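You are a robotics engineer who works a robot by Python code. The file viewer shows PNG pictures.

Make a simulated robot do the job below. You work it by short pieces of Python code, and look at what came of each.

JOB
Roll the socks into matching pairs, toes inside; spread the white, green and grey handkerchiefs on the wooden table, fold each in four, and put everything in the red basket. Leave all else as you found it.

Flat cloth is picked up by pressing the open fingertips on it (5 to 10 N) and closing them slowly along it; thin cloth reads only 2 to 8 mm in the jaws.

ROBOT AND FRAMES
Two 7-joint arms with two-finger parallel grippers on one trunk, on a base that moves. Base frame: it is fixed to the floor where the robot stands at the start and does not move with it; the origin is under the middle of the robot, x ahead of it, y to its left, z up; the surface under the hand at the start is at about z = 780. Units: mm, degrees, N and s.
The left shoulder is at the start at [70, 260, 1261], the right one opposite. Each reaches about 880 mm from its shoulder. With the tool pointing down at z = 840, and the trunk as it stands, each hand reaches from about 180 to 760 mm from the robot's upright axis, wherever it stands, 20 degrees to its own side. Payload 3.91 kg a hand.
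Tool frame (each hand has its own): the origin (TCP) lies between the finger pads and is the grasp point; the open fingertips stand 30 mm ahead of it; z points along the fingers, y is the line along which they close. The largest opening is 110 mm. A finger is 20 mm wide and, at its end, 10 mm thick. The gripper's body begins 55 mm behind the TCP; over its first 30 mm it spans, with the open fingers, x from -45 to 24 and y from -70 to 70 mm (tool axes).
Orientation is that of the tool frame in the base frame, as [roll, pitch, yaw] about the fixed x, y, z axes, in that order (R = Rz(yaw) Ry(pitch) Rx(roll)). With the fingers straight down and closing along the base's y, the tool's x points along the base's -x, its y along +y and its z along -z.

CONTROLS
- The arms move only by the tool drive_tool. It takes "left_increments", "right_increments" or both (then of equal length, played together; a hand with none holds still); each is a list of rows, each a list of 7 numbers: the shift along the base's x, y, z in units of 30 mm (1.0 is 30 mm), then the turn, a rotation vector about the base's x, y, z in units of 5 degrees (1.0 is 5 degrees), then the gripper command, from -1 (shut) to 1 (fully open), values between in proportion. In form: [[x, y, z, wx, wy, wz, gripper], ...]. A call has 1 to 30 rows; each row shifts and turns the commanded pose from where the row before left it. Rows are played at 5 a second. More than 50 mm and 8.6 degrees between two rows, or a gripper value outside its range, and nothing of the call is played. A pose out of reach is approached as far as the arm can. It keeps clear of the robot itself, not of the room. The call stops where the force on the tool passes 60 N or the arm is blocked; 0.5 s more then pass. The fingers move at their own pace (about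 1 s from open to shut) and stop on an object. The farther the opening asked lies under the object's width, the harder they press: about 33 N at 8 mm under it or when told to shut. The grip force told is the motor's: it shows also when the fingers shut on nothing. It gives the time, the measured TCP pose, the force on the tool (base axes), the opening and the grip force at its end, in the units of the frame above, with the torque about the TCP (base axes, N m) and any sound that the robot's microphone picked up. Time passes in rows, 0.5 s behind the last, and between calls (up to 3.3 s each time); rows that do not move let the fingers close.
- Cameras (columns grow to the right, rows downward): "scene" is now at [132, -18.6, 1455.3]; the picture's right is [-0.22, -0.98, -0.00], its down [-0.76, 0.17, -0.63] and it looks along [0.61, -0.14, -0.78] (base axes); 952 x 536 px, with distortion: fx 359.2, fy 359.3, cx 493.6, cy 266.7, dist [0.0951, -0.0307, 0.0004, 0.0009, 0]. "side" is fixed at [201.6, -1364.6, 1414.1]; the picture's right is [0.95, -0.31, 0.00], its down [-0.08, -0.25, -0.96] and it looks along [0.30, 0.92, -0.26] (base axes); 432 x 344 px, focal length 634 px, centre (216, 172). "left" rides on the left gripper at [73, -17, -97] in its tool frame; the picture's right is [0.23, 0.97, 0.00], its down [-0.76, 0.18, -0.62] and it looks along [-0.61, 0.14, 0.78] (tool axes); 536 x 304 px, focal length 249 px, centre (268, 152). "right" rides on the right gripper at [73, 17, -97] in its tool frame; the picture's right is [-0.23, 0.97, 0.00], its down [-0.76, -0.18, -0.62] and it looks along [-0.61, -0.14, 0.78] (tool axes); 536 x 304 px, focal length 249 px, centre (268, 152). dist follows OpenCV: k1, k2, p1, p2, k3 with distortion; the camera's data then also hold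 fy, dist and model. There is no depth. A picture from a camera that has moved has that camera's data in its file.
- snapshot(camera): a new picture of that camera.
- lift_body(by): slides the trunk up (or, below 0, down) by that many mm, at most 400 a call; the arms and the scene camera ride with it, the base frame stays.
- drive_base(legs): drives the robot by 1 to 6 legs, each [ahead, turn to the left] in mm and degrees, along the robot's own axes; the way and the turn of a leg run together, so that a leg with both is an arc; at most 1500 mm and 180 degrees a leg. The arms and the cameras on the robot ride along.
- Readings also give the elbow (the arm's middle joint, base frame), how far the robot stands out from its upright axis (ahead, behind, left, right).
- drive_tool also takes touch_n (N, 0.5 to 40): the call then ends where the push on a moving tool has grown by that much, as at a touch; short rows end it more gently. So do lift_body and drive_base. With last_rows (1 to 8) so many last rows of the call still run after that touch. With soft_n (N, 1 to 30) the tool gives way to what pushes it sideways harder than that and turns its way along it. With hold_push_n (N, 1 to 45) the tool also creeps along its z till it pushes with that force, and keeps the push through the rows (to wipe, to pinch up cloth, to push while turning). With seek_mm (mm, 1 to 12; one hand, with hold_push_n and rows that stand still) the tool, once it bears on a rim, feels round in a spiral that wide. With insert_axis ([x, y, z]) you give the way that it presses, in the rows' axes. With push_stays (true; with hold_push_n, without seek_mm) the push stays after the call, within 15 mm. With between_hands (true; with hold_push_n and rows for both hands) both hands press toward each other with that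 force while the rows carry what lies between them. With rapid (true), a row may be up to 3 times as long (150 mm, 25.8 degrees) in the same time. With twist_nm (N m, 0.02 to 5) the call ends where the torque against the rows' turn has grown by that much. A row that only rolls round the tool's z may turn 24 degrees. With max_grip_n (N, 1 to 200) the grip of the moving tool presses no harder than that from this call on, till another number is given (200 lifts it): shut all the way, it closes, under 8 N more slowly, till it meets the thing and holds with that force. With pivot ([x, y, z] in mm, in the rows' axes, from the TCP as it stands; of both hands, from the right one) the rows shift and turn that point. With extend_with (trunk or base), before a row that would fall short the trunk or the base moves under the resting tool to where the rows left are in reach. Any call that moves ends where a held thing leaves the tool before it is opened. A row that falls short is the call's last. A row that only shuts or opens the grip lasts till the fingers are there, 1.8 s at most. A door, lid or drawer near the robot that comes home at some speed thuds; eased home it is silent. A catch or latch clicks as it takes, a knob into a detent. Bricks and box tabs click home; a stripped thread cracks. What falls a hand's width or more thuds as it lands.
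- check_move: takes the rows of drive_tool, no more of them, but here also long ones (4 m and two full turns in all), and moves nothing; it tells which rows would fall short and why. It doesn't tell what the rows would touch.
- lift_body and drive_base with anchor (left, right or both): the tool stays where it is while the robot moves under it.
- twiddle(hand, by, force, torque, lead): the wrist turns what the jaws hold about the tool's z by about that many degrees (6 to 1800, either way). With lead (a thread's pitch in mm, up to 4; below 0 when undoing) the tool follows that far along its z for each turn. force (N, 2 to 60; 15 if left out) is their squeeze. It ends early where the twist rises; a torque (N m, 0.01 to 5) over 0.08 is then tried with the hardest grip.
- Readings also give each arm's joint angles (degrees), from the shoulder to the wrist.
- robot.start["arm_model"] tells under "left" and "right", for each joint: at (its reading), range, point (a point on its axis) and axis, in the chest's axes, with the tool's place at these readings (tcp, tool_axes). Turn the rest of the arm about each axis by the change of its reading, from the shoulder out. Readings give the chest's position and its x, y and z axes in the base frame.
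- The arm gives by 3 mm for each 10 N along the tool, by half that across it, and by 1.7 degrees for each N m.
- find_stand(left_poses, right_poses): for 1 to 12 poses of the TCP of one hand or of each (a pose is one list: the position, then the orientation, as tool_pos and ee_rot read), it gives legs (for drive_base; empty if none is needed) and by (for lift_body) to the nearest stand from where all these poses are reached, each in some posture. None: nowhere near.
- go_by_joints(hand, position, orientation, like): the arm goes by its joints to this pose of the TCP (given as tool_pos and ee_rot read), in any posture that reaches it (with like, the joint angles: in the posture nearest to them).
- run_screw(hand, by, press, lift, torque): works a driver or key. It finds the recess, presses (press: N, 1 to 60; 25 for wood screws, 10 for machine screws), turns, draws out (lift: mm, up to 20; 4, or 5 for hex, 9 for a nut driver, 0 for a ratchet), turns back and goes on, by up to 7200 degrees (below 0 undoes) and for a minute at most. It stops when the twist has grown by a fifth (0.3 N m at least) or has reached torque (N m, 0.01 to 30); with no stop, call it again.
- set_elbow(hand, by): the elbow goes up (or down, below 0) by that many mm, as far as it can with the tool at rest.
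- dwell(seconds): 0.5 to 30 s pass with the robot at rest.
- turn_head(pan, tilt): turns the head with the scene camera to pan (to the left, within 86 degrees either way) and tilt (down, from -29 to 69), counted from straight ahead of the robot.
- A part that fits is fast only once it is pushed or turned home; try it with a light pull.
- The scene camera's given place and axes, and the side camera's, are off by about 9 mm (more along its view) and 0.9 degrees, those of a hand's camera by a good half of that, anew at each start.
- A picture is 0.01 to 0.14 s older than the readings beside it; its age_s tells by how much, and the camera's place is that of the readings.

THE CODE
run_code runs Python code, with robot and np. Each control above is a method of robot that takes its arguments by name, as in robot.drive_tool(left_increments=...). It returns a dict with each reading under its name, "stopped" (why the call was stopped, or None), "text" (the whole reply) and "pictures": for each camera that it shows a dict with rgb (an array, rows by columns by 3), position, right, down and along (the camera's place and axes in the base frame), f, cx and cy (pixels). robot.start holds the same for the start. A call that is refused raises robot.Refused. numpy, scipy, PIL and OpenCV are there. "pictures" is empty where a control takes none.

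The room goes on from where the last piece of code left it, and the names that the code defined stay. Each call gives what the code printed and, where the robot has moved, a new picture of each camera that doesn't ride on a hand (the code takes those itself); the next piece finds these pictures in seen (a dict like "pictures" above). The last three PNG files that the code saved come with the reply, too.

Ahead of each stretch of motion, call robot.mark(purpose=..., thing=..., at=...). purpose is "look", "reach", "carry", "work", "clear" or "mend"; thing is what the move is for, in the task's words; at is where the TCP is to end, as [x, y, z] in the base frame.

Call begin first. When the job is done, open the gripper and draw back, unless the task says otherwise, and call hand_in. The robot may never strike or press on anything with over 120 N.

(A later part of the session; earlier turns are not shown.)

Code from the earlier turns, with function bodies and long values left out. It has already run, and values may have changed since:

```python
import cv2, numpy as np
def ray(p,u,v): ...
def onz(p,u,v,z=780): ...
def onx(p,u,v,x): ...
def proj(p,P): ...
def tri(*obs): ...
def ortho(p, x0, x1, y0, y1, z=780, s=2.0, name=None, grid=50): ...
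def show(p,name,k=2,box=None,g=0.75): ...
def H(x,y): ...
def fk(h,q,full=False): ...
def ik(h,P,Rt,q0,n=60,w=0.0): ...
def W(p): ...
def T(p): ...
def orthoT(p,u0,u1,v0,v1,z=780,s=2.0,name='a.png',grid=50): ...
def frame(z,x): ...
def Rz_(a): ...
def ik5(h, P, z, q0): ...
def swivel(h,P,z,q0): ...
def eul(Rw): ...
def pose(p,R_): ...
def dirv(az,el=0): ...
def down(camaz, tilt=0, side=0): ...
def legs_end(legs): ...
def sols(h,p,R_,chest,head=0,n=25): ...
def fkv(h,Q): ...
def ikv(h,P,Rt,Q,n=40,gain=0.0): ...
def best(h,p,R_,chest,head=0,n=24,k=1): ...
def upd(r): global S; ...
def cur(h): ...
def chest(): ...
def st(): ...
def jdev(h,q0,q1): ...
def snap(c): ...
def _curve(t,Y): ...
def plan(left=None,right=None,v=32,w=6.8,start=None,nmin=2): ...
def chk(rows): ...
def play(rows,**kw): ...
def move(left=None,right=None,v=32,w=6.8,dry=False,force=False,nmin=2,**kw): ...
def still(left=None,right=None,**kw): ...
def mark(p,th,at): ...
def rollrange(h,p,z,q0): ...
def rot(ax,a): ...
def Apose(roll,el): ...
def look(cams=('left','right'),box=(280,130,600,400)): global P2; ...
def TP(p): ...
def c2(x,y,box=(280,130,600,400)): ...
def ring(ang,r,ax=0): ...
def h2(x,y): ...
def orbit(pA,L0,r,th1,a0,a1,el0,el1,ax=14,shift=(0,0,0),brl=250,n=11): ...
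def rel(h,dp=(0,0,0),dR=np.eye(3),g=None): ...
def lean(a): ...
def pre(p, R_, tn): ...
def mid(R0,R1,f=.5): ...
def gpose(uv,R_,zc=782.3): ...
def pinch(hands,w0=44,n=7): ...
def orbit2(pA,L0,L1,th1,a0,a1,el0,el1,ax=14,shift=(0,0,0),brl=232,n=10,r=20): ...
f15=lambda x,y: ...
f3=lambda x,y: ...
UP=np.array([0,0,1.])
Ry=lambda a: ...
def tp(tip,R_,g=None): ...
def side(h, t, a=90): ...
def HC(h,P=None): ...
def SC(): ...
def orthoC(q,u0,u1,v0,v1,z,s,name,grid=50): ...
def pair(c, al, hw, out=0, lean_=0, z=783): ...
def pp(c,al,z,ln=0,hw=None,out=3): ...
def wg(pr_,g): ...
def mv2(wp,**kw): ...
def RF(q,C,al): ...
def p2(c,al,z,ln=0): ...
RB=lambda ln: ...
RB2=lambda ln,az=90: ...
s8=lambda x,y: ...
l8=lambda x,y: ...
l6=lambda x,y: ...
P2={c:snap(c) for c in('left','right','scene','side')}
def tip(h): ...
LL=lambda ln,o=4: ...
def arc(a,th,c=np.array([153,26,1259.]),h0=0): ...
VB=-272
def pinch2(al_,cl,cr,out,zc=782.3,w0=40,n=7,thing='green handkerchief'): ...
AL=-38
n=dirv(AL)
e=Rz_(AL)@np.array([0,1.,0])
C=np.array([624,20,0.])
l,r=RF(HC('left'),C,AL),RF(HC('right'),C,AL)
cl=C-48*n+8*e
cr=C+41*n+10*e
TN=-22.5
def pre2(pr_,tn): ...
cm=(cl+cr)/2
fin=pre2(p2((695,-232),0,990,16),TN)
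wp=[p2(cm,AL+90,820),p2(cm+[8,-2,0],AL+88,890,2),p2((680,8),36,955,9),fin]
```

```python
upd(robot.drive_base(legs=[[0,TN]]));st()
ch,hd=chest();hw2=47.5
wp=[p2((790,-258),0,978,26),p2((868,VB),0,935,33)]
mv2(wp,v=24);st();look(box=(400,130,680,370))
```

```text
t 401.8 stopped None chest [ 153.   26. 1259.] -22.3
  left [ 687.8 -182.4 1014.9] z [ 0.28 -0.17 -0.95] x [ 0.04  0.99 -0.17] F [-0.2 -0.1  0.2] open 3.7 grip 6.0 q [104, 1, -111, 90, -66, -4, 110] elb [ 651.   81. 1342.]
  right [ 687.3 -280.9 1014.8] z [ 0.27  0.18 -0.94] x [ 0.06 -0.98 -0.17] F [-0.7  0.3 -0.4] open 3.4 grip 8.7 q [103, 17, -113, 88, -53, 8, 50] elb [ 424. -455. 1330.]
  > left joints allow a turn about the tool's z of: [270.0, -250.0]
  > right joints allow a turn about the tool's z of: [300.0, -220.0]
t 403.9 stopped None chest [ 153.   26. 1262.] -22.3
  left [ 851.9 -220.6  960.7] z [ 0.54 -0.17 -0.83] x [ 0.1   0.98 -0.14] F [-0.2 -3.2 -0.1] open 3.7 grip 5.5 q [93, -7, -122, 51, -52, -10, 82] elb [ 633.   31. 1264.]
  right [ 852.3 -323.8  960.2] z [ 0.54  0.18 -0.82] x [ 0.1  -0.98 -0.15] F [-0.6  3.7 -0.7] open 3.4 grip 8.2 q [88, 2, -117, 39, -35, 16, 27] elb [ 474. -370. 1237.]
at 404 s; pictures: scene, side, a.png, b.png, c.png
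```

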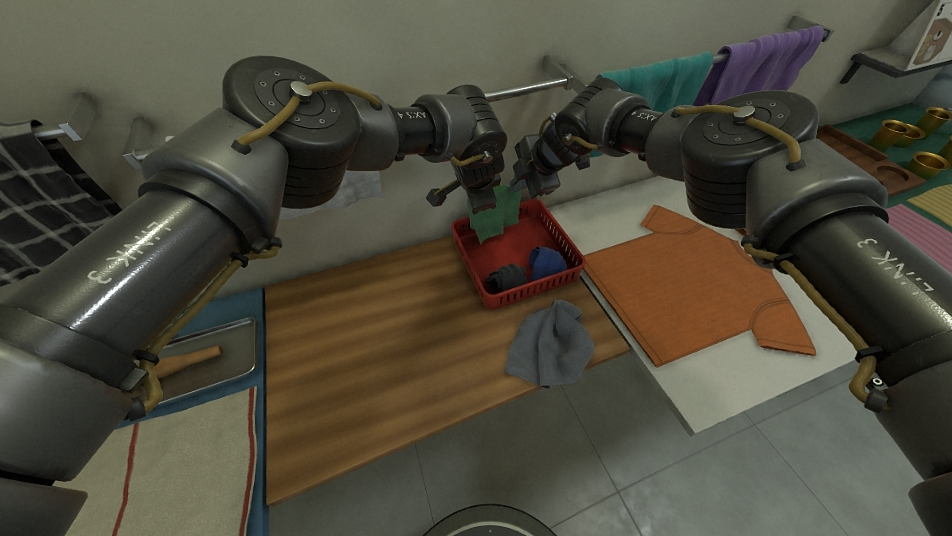

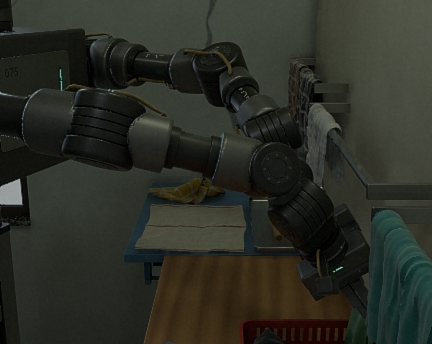

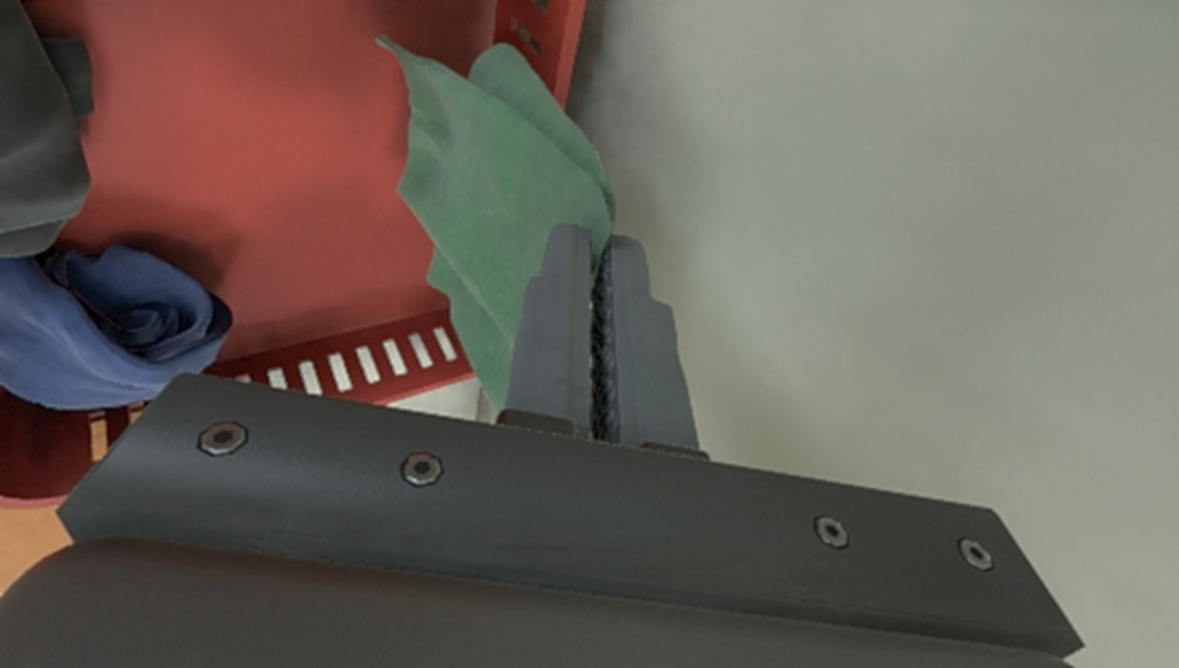

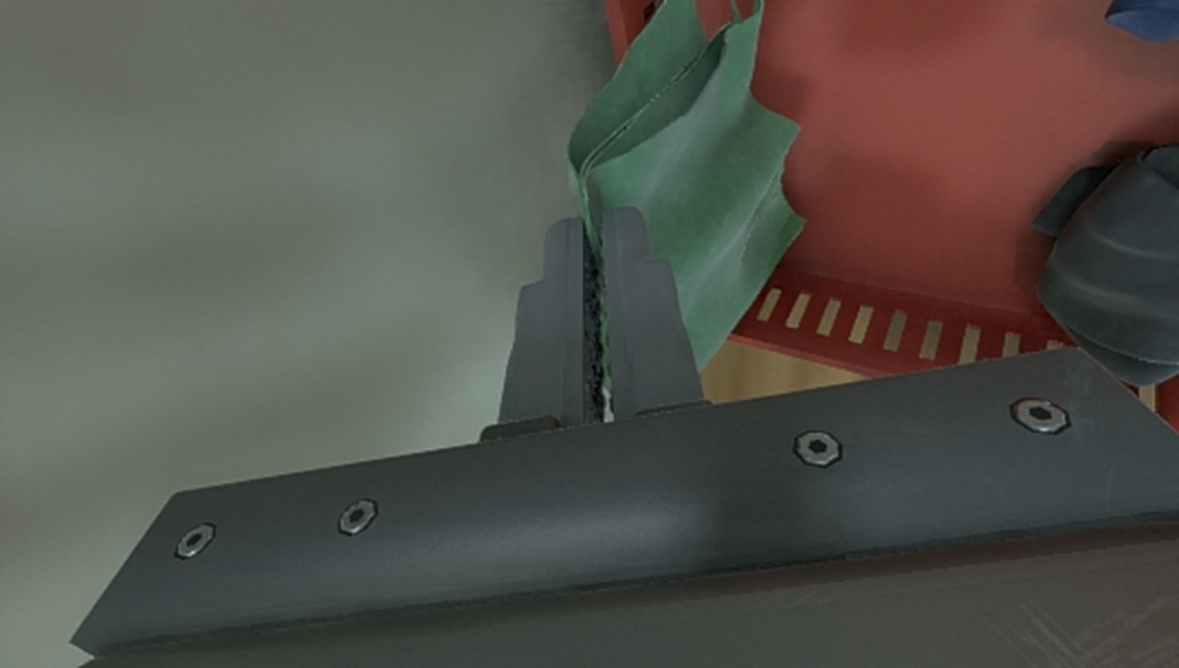

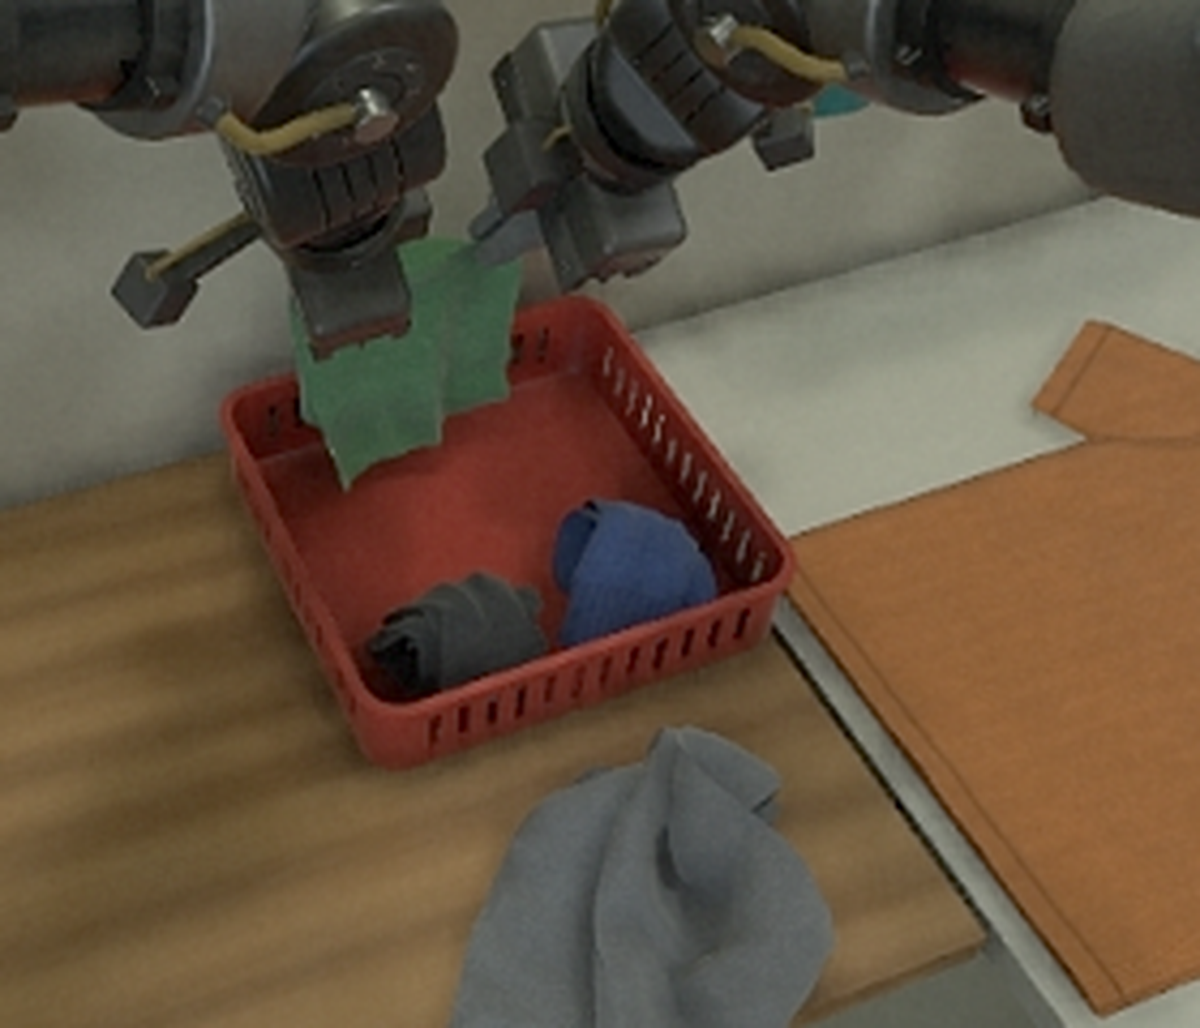

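```python
hw2=46
wp=[p2((886,VB),0,918,37),p2((893,VB),0,900,39),p2((878,VB),0,885,37),p2((840,VB),0,860,30),p2((805,VB),0,826,22),p2((784,VB),0,799,16)]
mv2(wp,v=15);st();look(box=(400,130,680,370))
```

```text
> left joints allow a turn about the tool's z of: [270.0, -220.0]
  > right joints allow a turn about the tool's z of: [160.0, -220.0]
t 407.9 stopped None chest [ 153.   26. 1260.] -22.3
  left [ 775.3 -220.5  826.8] z [ 0.27 -0.17 -0.95] x [ 0.05  0.98 -0.17] F [-0.2 -2.8  0.2] open 3.7 grip 5.8 q [78, -9, -116, 41, -52, -4, 76] elb [ 615.   23. 1171.]
  right [ 775.7 -323.1  827.1] z [ 0.27  0.17 -0.95] x [ 0.04 -0.99 -0.16] F [-0.6  2.8 -0.7] open 3.1 grip 8.2 q [79, -3, -126, 30, -40, 26, 28] elb [ 473. -340. 1168.]
at 408 s; pictures: scene, side, a.png, b.png, c.png
```

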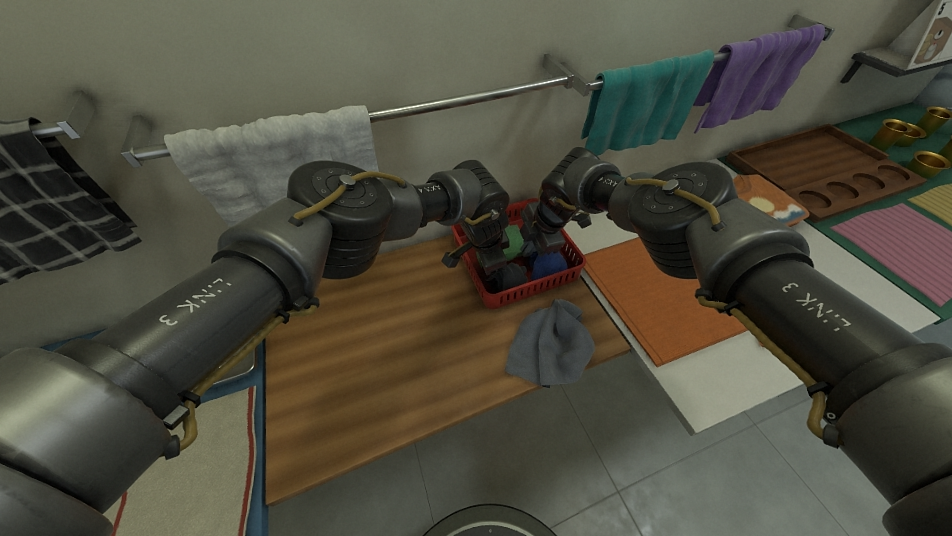

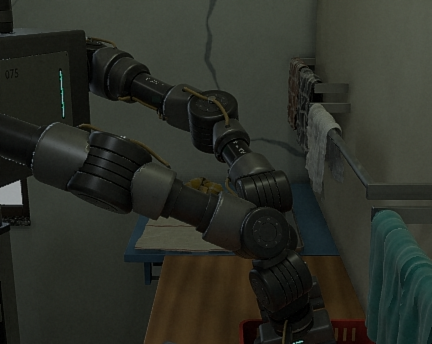

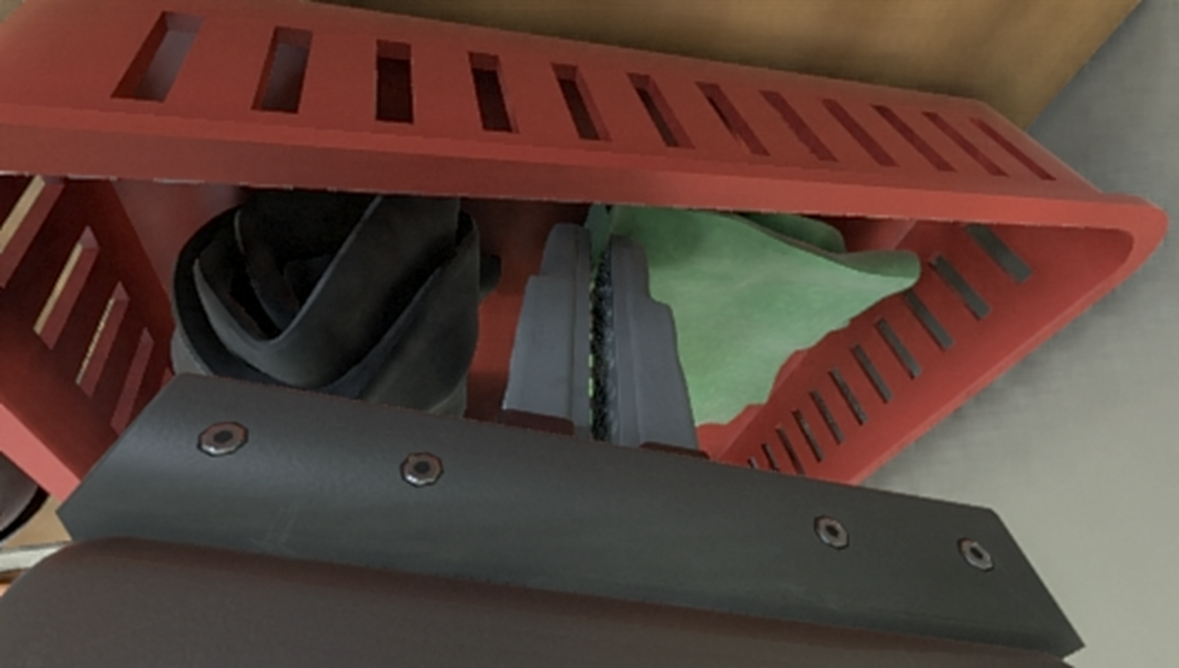

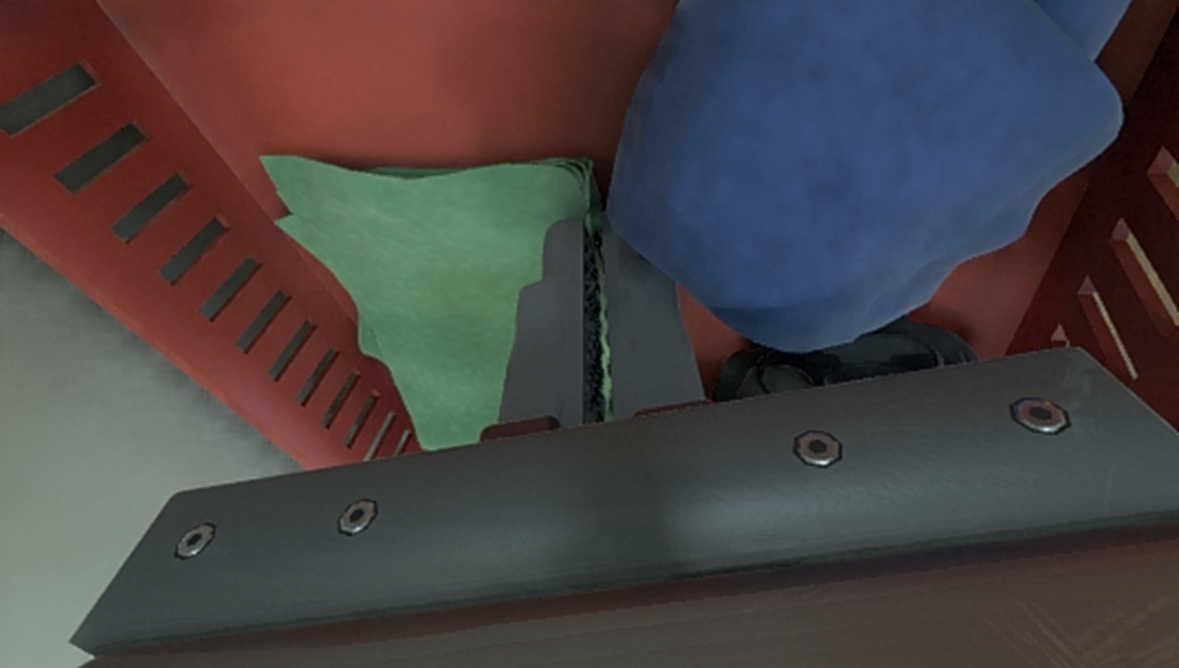

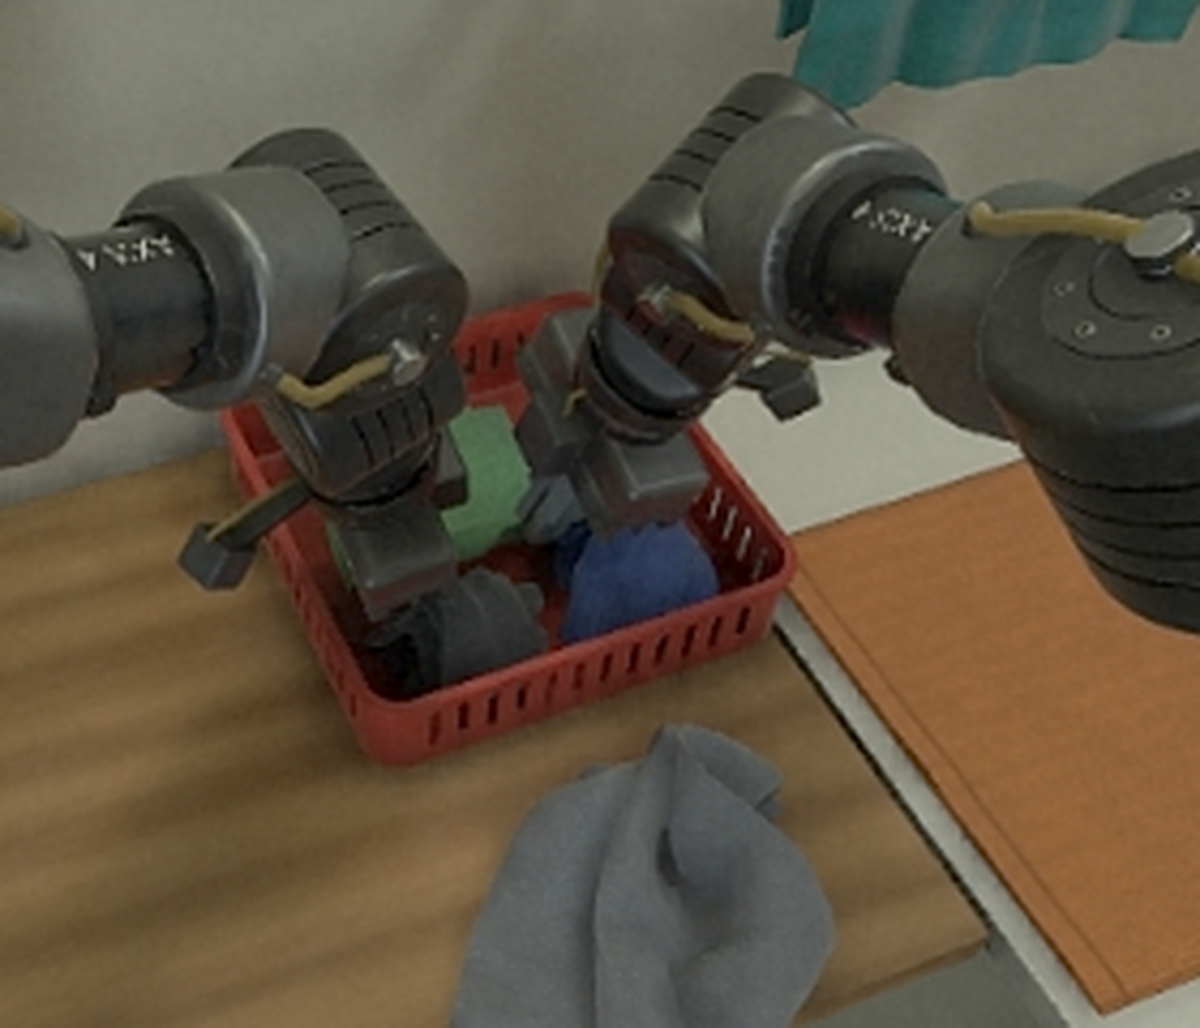

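```python
wp=[wg(p2((783,VB),0,799,16),12),wg(p2((778,VB),0,803,15),18),wg(p2((770,VB),0,818,13),20)]
mark('clear','green handkerchief',(760,-220,930))
mv2(wp,v=7)
wp=[wg(pair((772,VB),0,48,10,12,855),24),wg(pair((775,VB),0,58,10,14,905),40)]
mv2(wp,v=24);st();look(box=(440,180,620,320))
```

```text
> left joints allow a turn about the tool's z of: [270.0, -220.0]
  > right joints allow a turn about the tool's z of: [170.0, -220.0]
  > left joints allow a turn about the tool's z of: [280.0, -110.0]
  > right joints allow a turn about the tool's z of: [190.0, -220.0]
t 410.8 stopped None chest [ 152.   26. 1260.] -22.3
  left [ 767.8 -209.2  934.2] z [ 0.24 -0.17 -0.96] x [ 0.04  0.99 -0.17] F [-0.7 -0.   0.1] open 39.7 grip 0.0 q [90, -2, -110, 59, -62, -3, 85] elb [ 647.   56. 1251.]
  right [ 767.  -334.6  934.2] z [ 0.24  0.18 -0.95] x [ 0.04 -0.98 -0.17] F [-0.5 -0.2 -0.2] open 40.3 grip 0.0 q [91, 5, -119, 48, -50, 22, 30] elb [ 467. -392. 1253.]
at 411 s; pictures: scene, side, a.png, b.png, c.png
```

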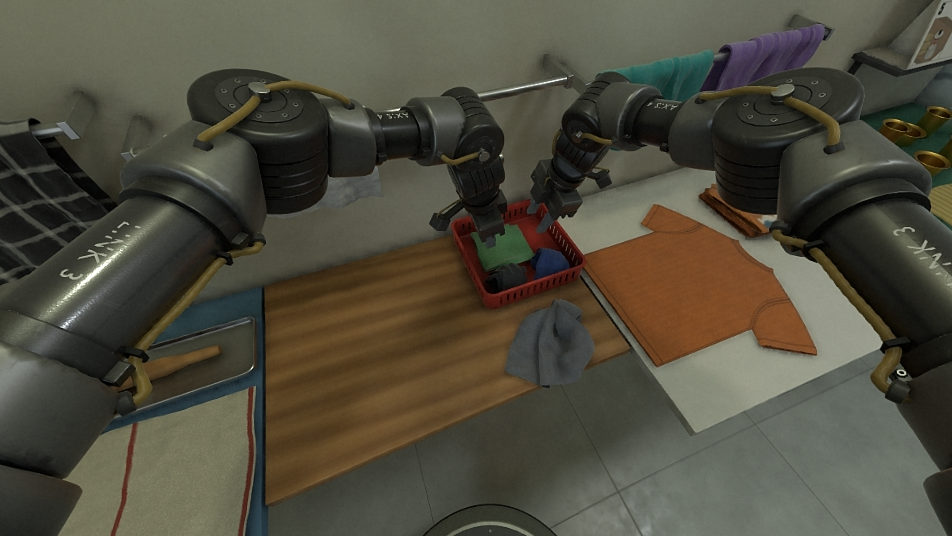

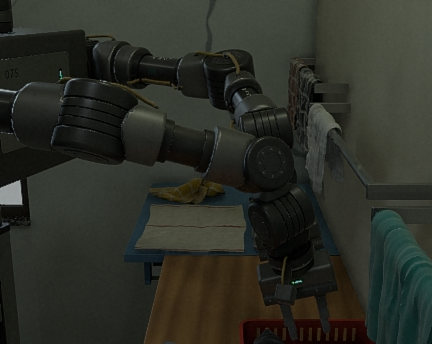

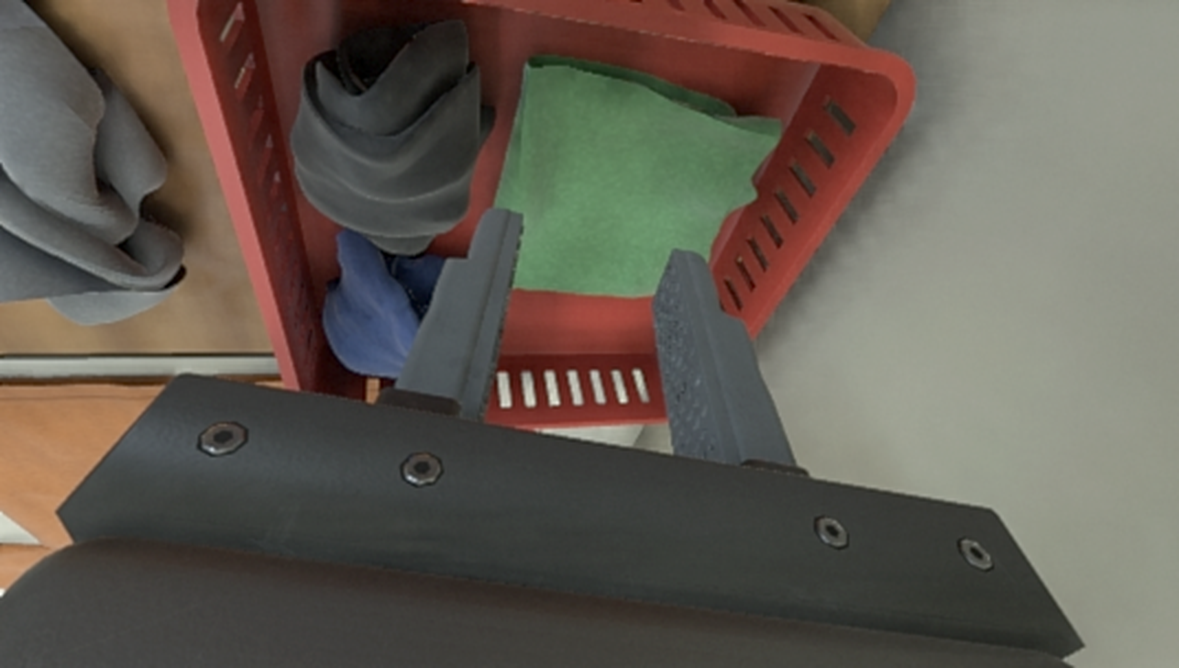

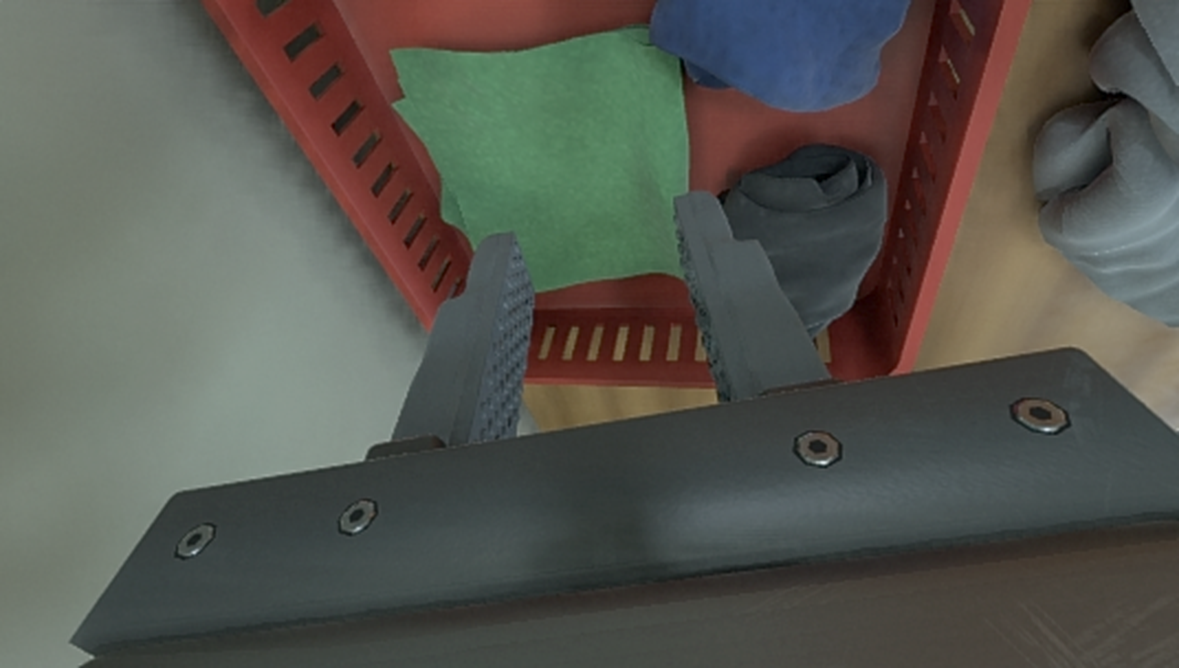

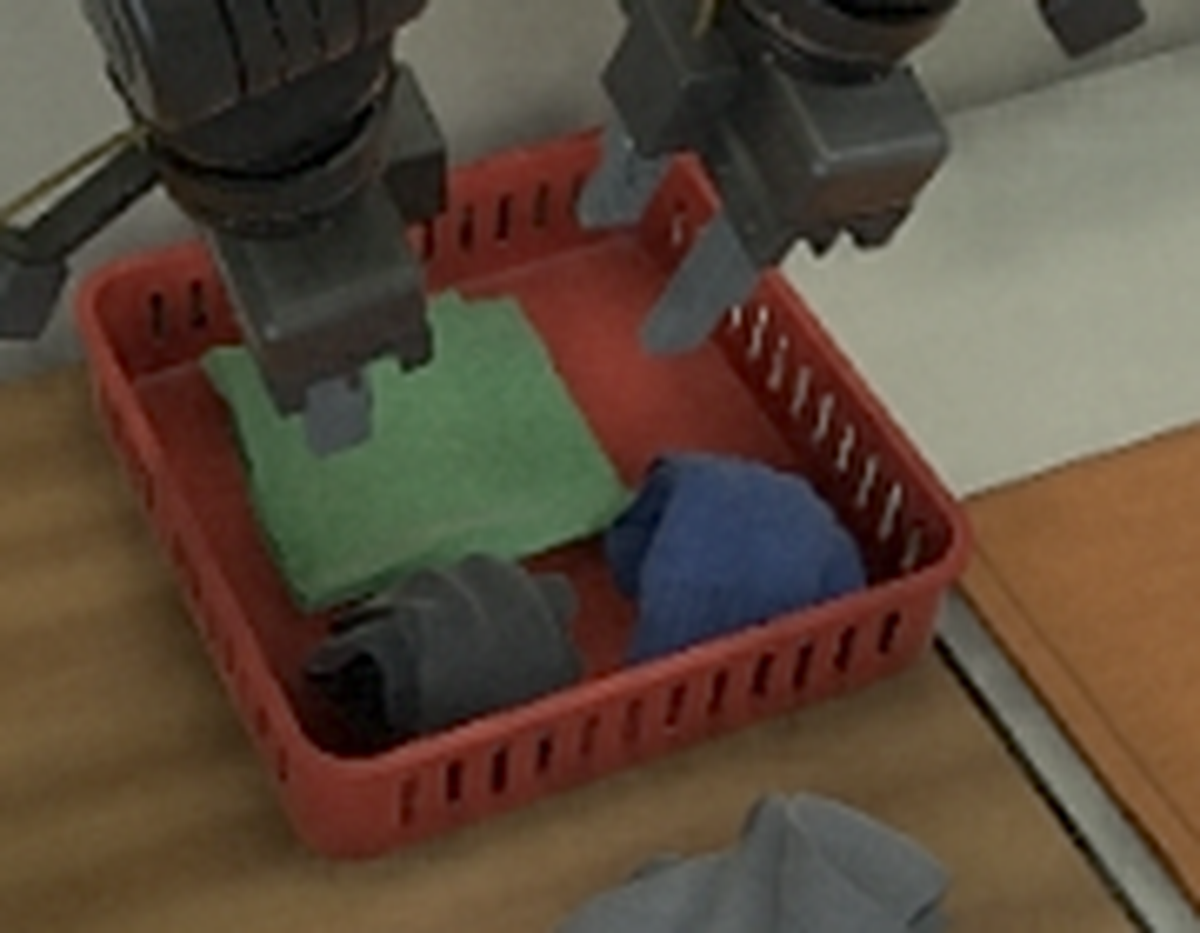

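```python
Pg=dict(P2);lg,rg=HC('left'),HC('right')
orthoC(lg,670,920,-400,-170,792,4,'a.png',25);orthoC(rg,670,920,-400,-170,792,4,'b.png',25);show(P2['left'],'c.png',7,(215,10,385,150))
```

```text
at 411 s; pictures: a.png, b.png, c.png
```

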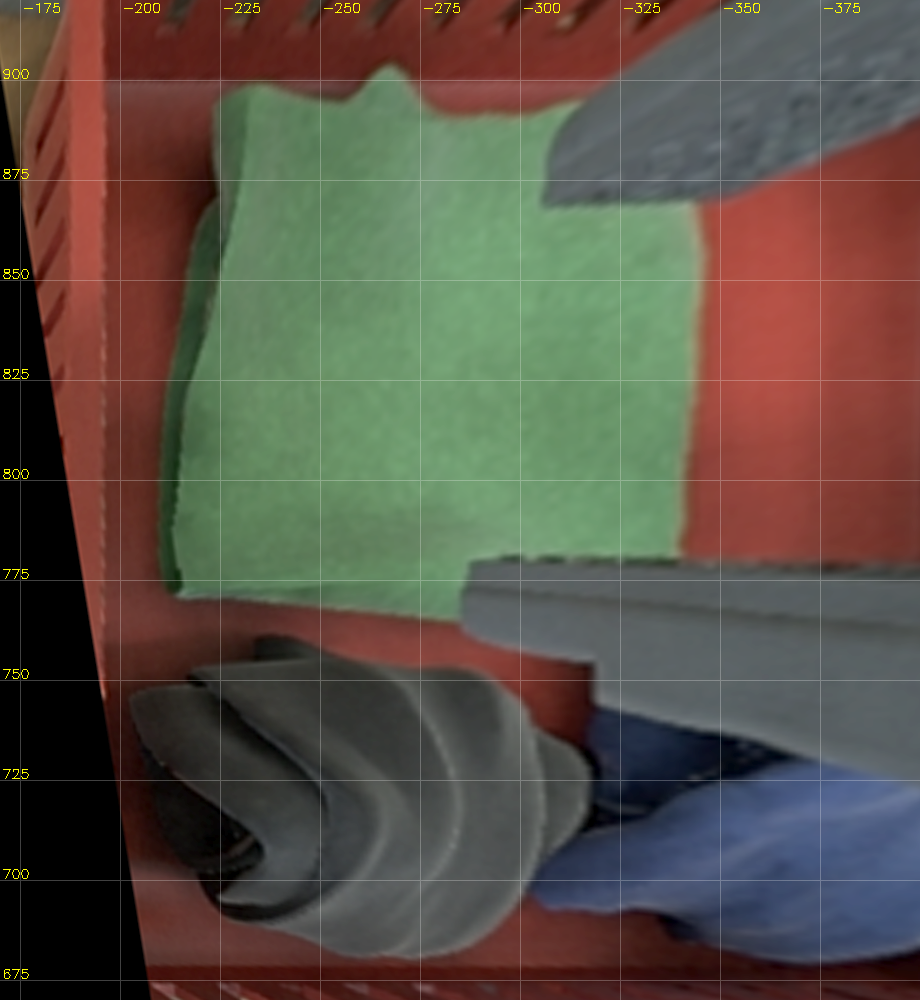

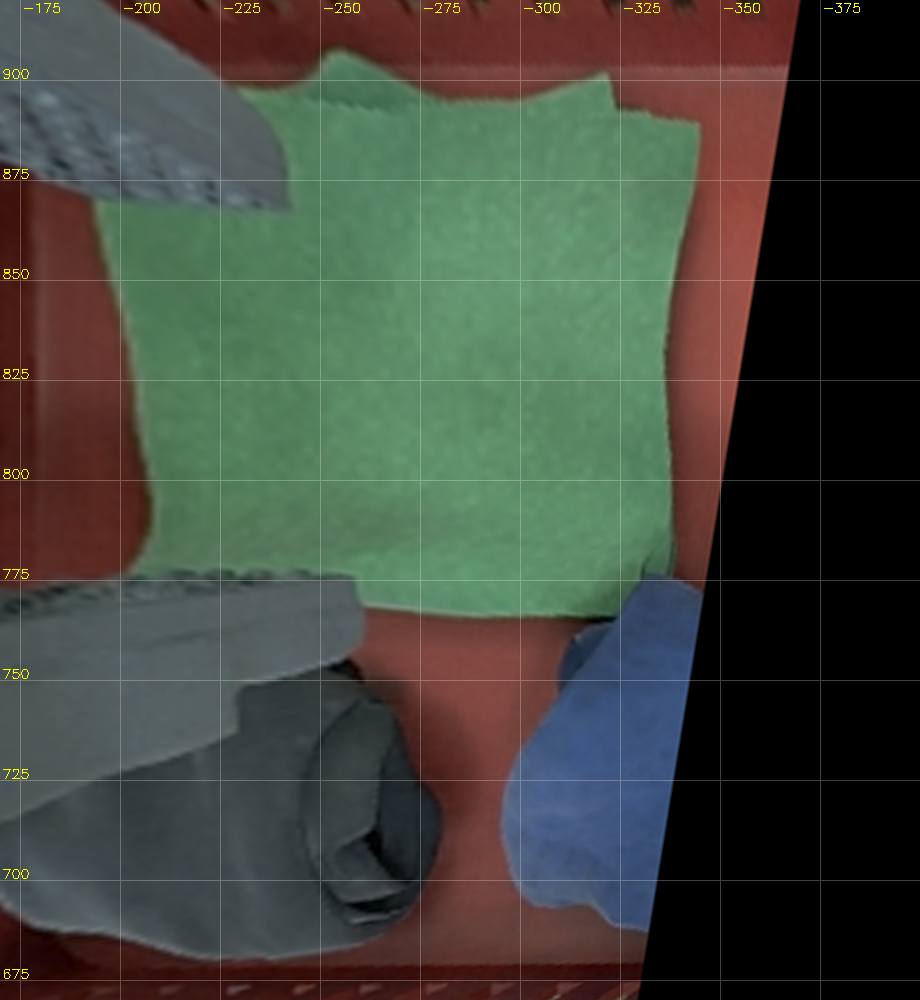

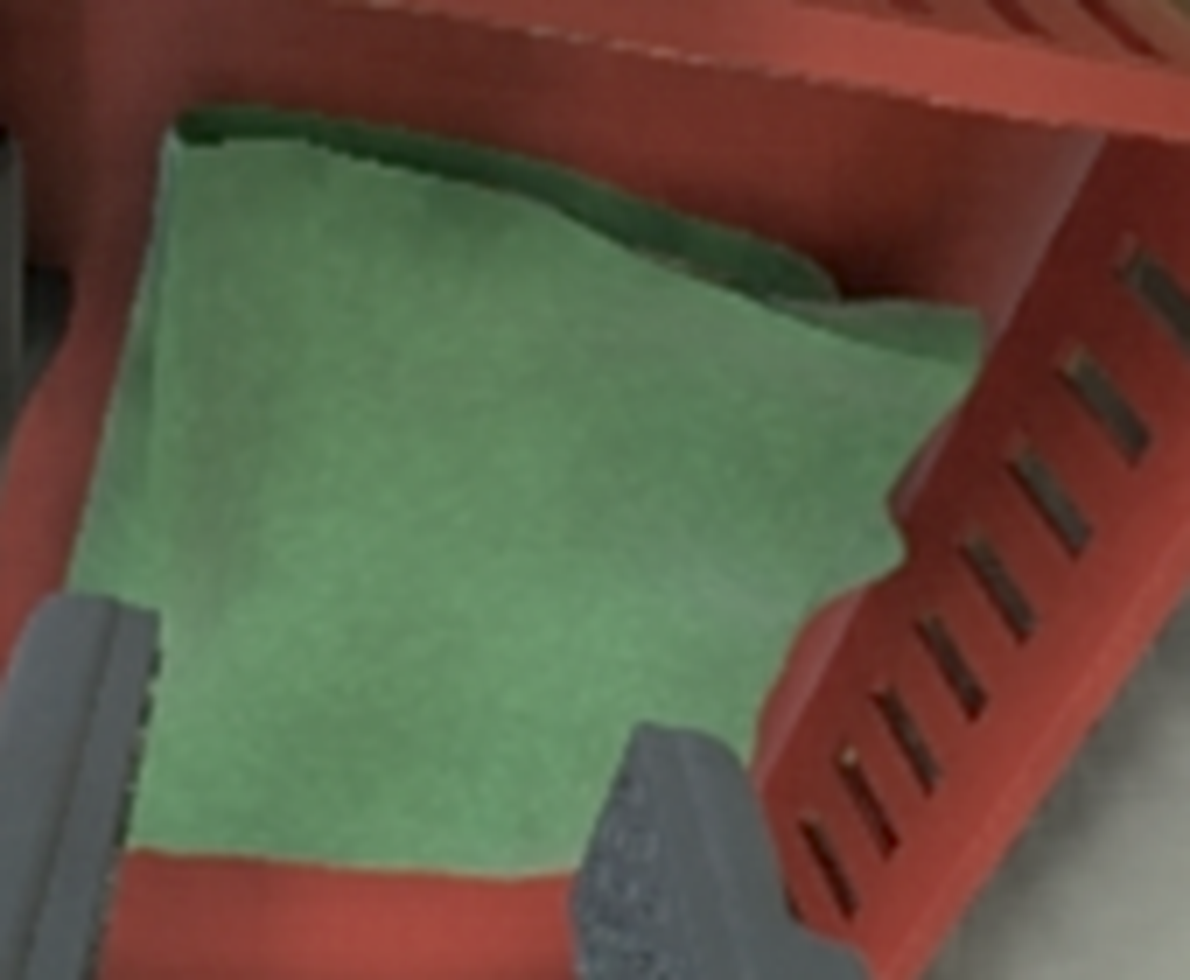

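```python
chs=chest()[0];tn=-chest()[1]
RLg=frame(dirv(-38),UP);RRg=frame(dirv(38),UP)
tL=np.array([838,172,1040.]);tR=np.array([838,-17,1040.])
a=tp(tL-125*RLg[:,2],RLg);b=tp(tR-125*RRg[:,2],RRg)
a=pre(a[0],a[1],tn);b=pre(b[0],b[1],tn);print(a[0].round(),b[0].round())
pL0,RL0=cur('left');pR0,RR0=cur('right')
L=[((700,-130,990),mid(RL0,a[1],.4),55),((690,-30,1030),mid(RL0,a[1],.8),64),(*a,66)]
R=[((695,-330,990),mid(RR0,b[1],.4),55),((650,-315,1030),mid(RR0,b[1],.8),64),(*b,66)]
rows,tr=move(left=L,right=R,dry=True,w=7.5)
for h in tr:
    P,Rs,g=tr[h];print(h,[(p+R_@[105,0,-100]).round().astype(int).tolist() for p,R_ in zip(P[::3],Rs[::3])])
```

```text
[ 765.   35. 1040.] [ 621. -316. 1040.]
rows 22 left hand would fall short: row 12, 13, 14, 15, 16, 17, 18, 19, 20, 21, 22 (row 12: joint 3, 5 at its end (1 is at the shoulder); short by 5.0 mm and 3.0 degrees; another posture of the arm reaches the last pose; with extend_with the robot looks for a place from which the rows are in reach)
left [[748, -89, 1012], [730, -72, 1034], [703, -48, 1064], [684, -24, 1091], [674, 1, 1112], [663, 30, 1129], [654, 64, 1140], [705, 113, 1145]]
right [[747, -456, 1012], [728, -445, 1040], [696, -428, 1079], [663, -408, 1109], [635, -387, 1131], [606, -365, 1145], [573, -351, 1150], [532, -344, 1146]]
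at 411 s; pictures: scene, side
```

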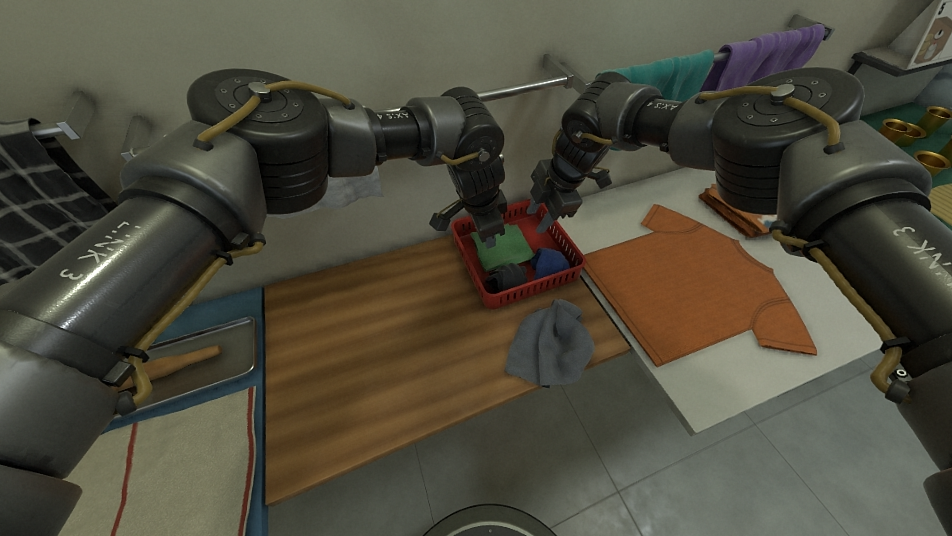

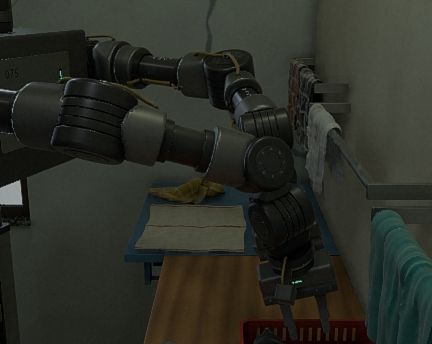

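```python
a=tp((712,215,1005),side('left',38,55));b=tp((712,-62,1005),side('right',38,55))
a=pre(a[0],a[1],tn);b=pre(b[0],b[1],tn);print(a[0].round(),b[0].round())
L=[((715,-130,975),down(45,8),52),(*a,60)]
R=[((710,-320,975),mid(RR0,b[1],.5),52),(*b,60)]
rows,tr=move(left=L,right=R,dry=True,w=7.5)
for h in tr:
    P,Rs,g=tr[h];print(h,[(p+R_@[105,0,-100]).round().astype(int).tolist() for p,R_ in zip(P[::2],Rs[::2])])
print(best('left',*a,ch,hd),best('right',*b,ch,hd))
```

```text
[ 736.   11. 1024.] [ 617. -280. 1024.]
rows 21 every row is in reach
left [[748, -89, 1012], [758, -73, 1025], [770, -56, 1041], [787, -48, 1055], [800, -40, 1066], [804, -26, 1081], [806, -11, 1098], [806, 6, 1114], [804, 22, 1128], [801, 37, 1139], [799, 48, 1147]]
right [[747, -456, 1012], [742, -451, 1025], [734, -443, 1044], [725, -431, 1065], [714, -420, 1081], [700, -409, 1095], [685, -397, 1108], [670, -384, 1121], [656, -372, 1132], [644, -362, 1141], [634, -354, 1147]]
(27, [55, 53, -52, 117, -56, -13, -56]) (26, [67, 42, -69, 118, -51, -23, -45])
at 411 s; pictures: scene, side
```

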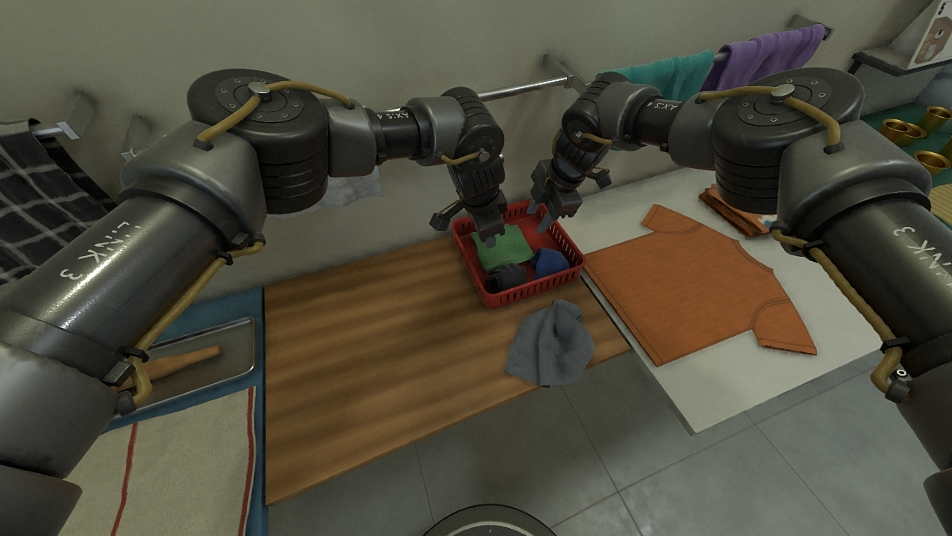

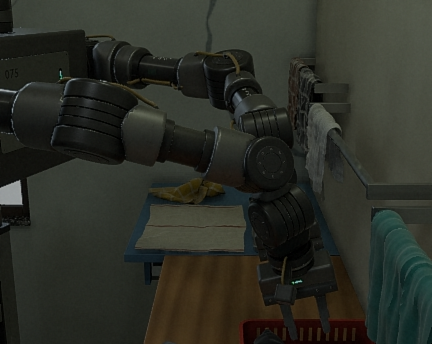

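```python
a=tp((690,215,1005),side('left',38,55));b=tp((700,-62,1005),side('right',38,55))
a=pre(a[0],a[1],tn);b=pre(b[0],b[1],tn)
L=[((695,-130,975),down(45,8),52),(*a,60)]
R=[((705,-320,975),mid(RR0,b[1],.5),52),(*b,60)]
mark('reach','white handkerchief',tL-30*RLg[:,2])
move(left=L,right=R,w=7.5)
upd(robot.drive_base(legs=[[0,float(tn)]]));st();ch,hd=chest()
move(left=[tp(tL-78*RLg[:,2],RLg,66)],right=[tp(tR-78*RRg[:,2],RRg,66)],w=7.5);st();look(box=(330,60,630,260))
```

```text
> left joints allow a turn about the tool's z of: [120.0, -220.0]
  > right joints allow a turn about the tool's z of: [210.0, -140.0]
t 417.7 stopped None chest [ 153.   27. 1259.] 0.1
  left [ 676.6  235.4 1024.1] z [ 0.45 -0.62 -0.64] x [0.82 0.   0.58] F [ 0.  -0.4  0.1] open 59.8 grip 0.0 q [97, 58, -115, 122, -21, -11, -49] elb [ 446.  592. 1272.]
  right [ 687.5  -78.2 1024.7] z [ 0.45  0.61 -0.65] x [ 0.82 -0.    0.57] F [-0.6 -0.9 -0.3] open 58.3 grip 0.0 q [102, 39, -124, 121, -14, -22, -36] elb [ 531. -451. 1307.]
  > left joints allow a turn about the tool's z of: [60.0, -290.0]
  > right joints allow a turn about the tool's z of: [300.0, -60.0]
t 420.5 stopped None chest [ 153.   26. 1259.] 0.1
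  left [ 753.2  237.1 1040.4] z [ 0.79 -0.62 -0.01] x [ 0. -0.  1.] F [-0.1 -0.4  0. ] open 65.7 grip 0.1 q [69, 54, -110, 110, 37, -12, -114] elb [ 445.  578. 1161.]
  right [ 752.9  -84.5 1039.8] z [0.78 0.62 0.  ] x [-0.  0.  1.] F [-1.1 -1.1 -0.6] open 64.2 grip 0.0 q [72, 40, -117, 110, 46, -25, -119] elb [ 511. -457. 1152.]
at 420 s; pictures: scene, side, a.png, b.png, c.png
```

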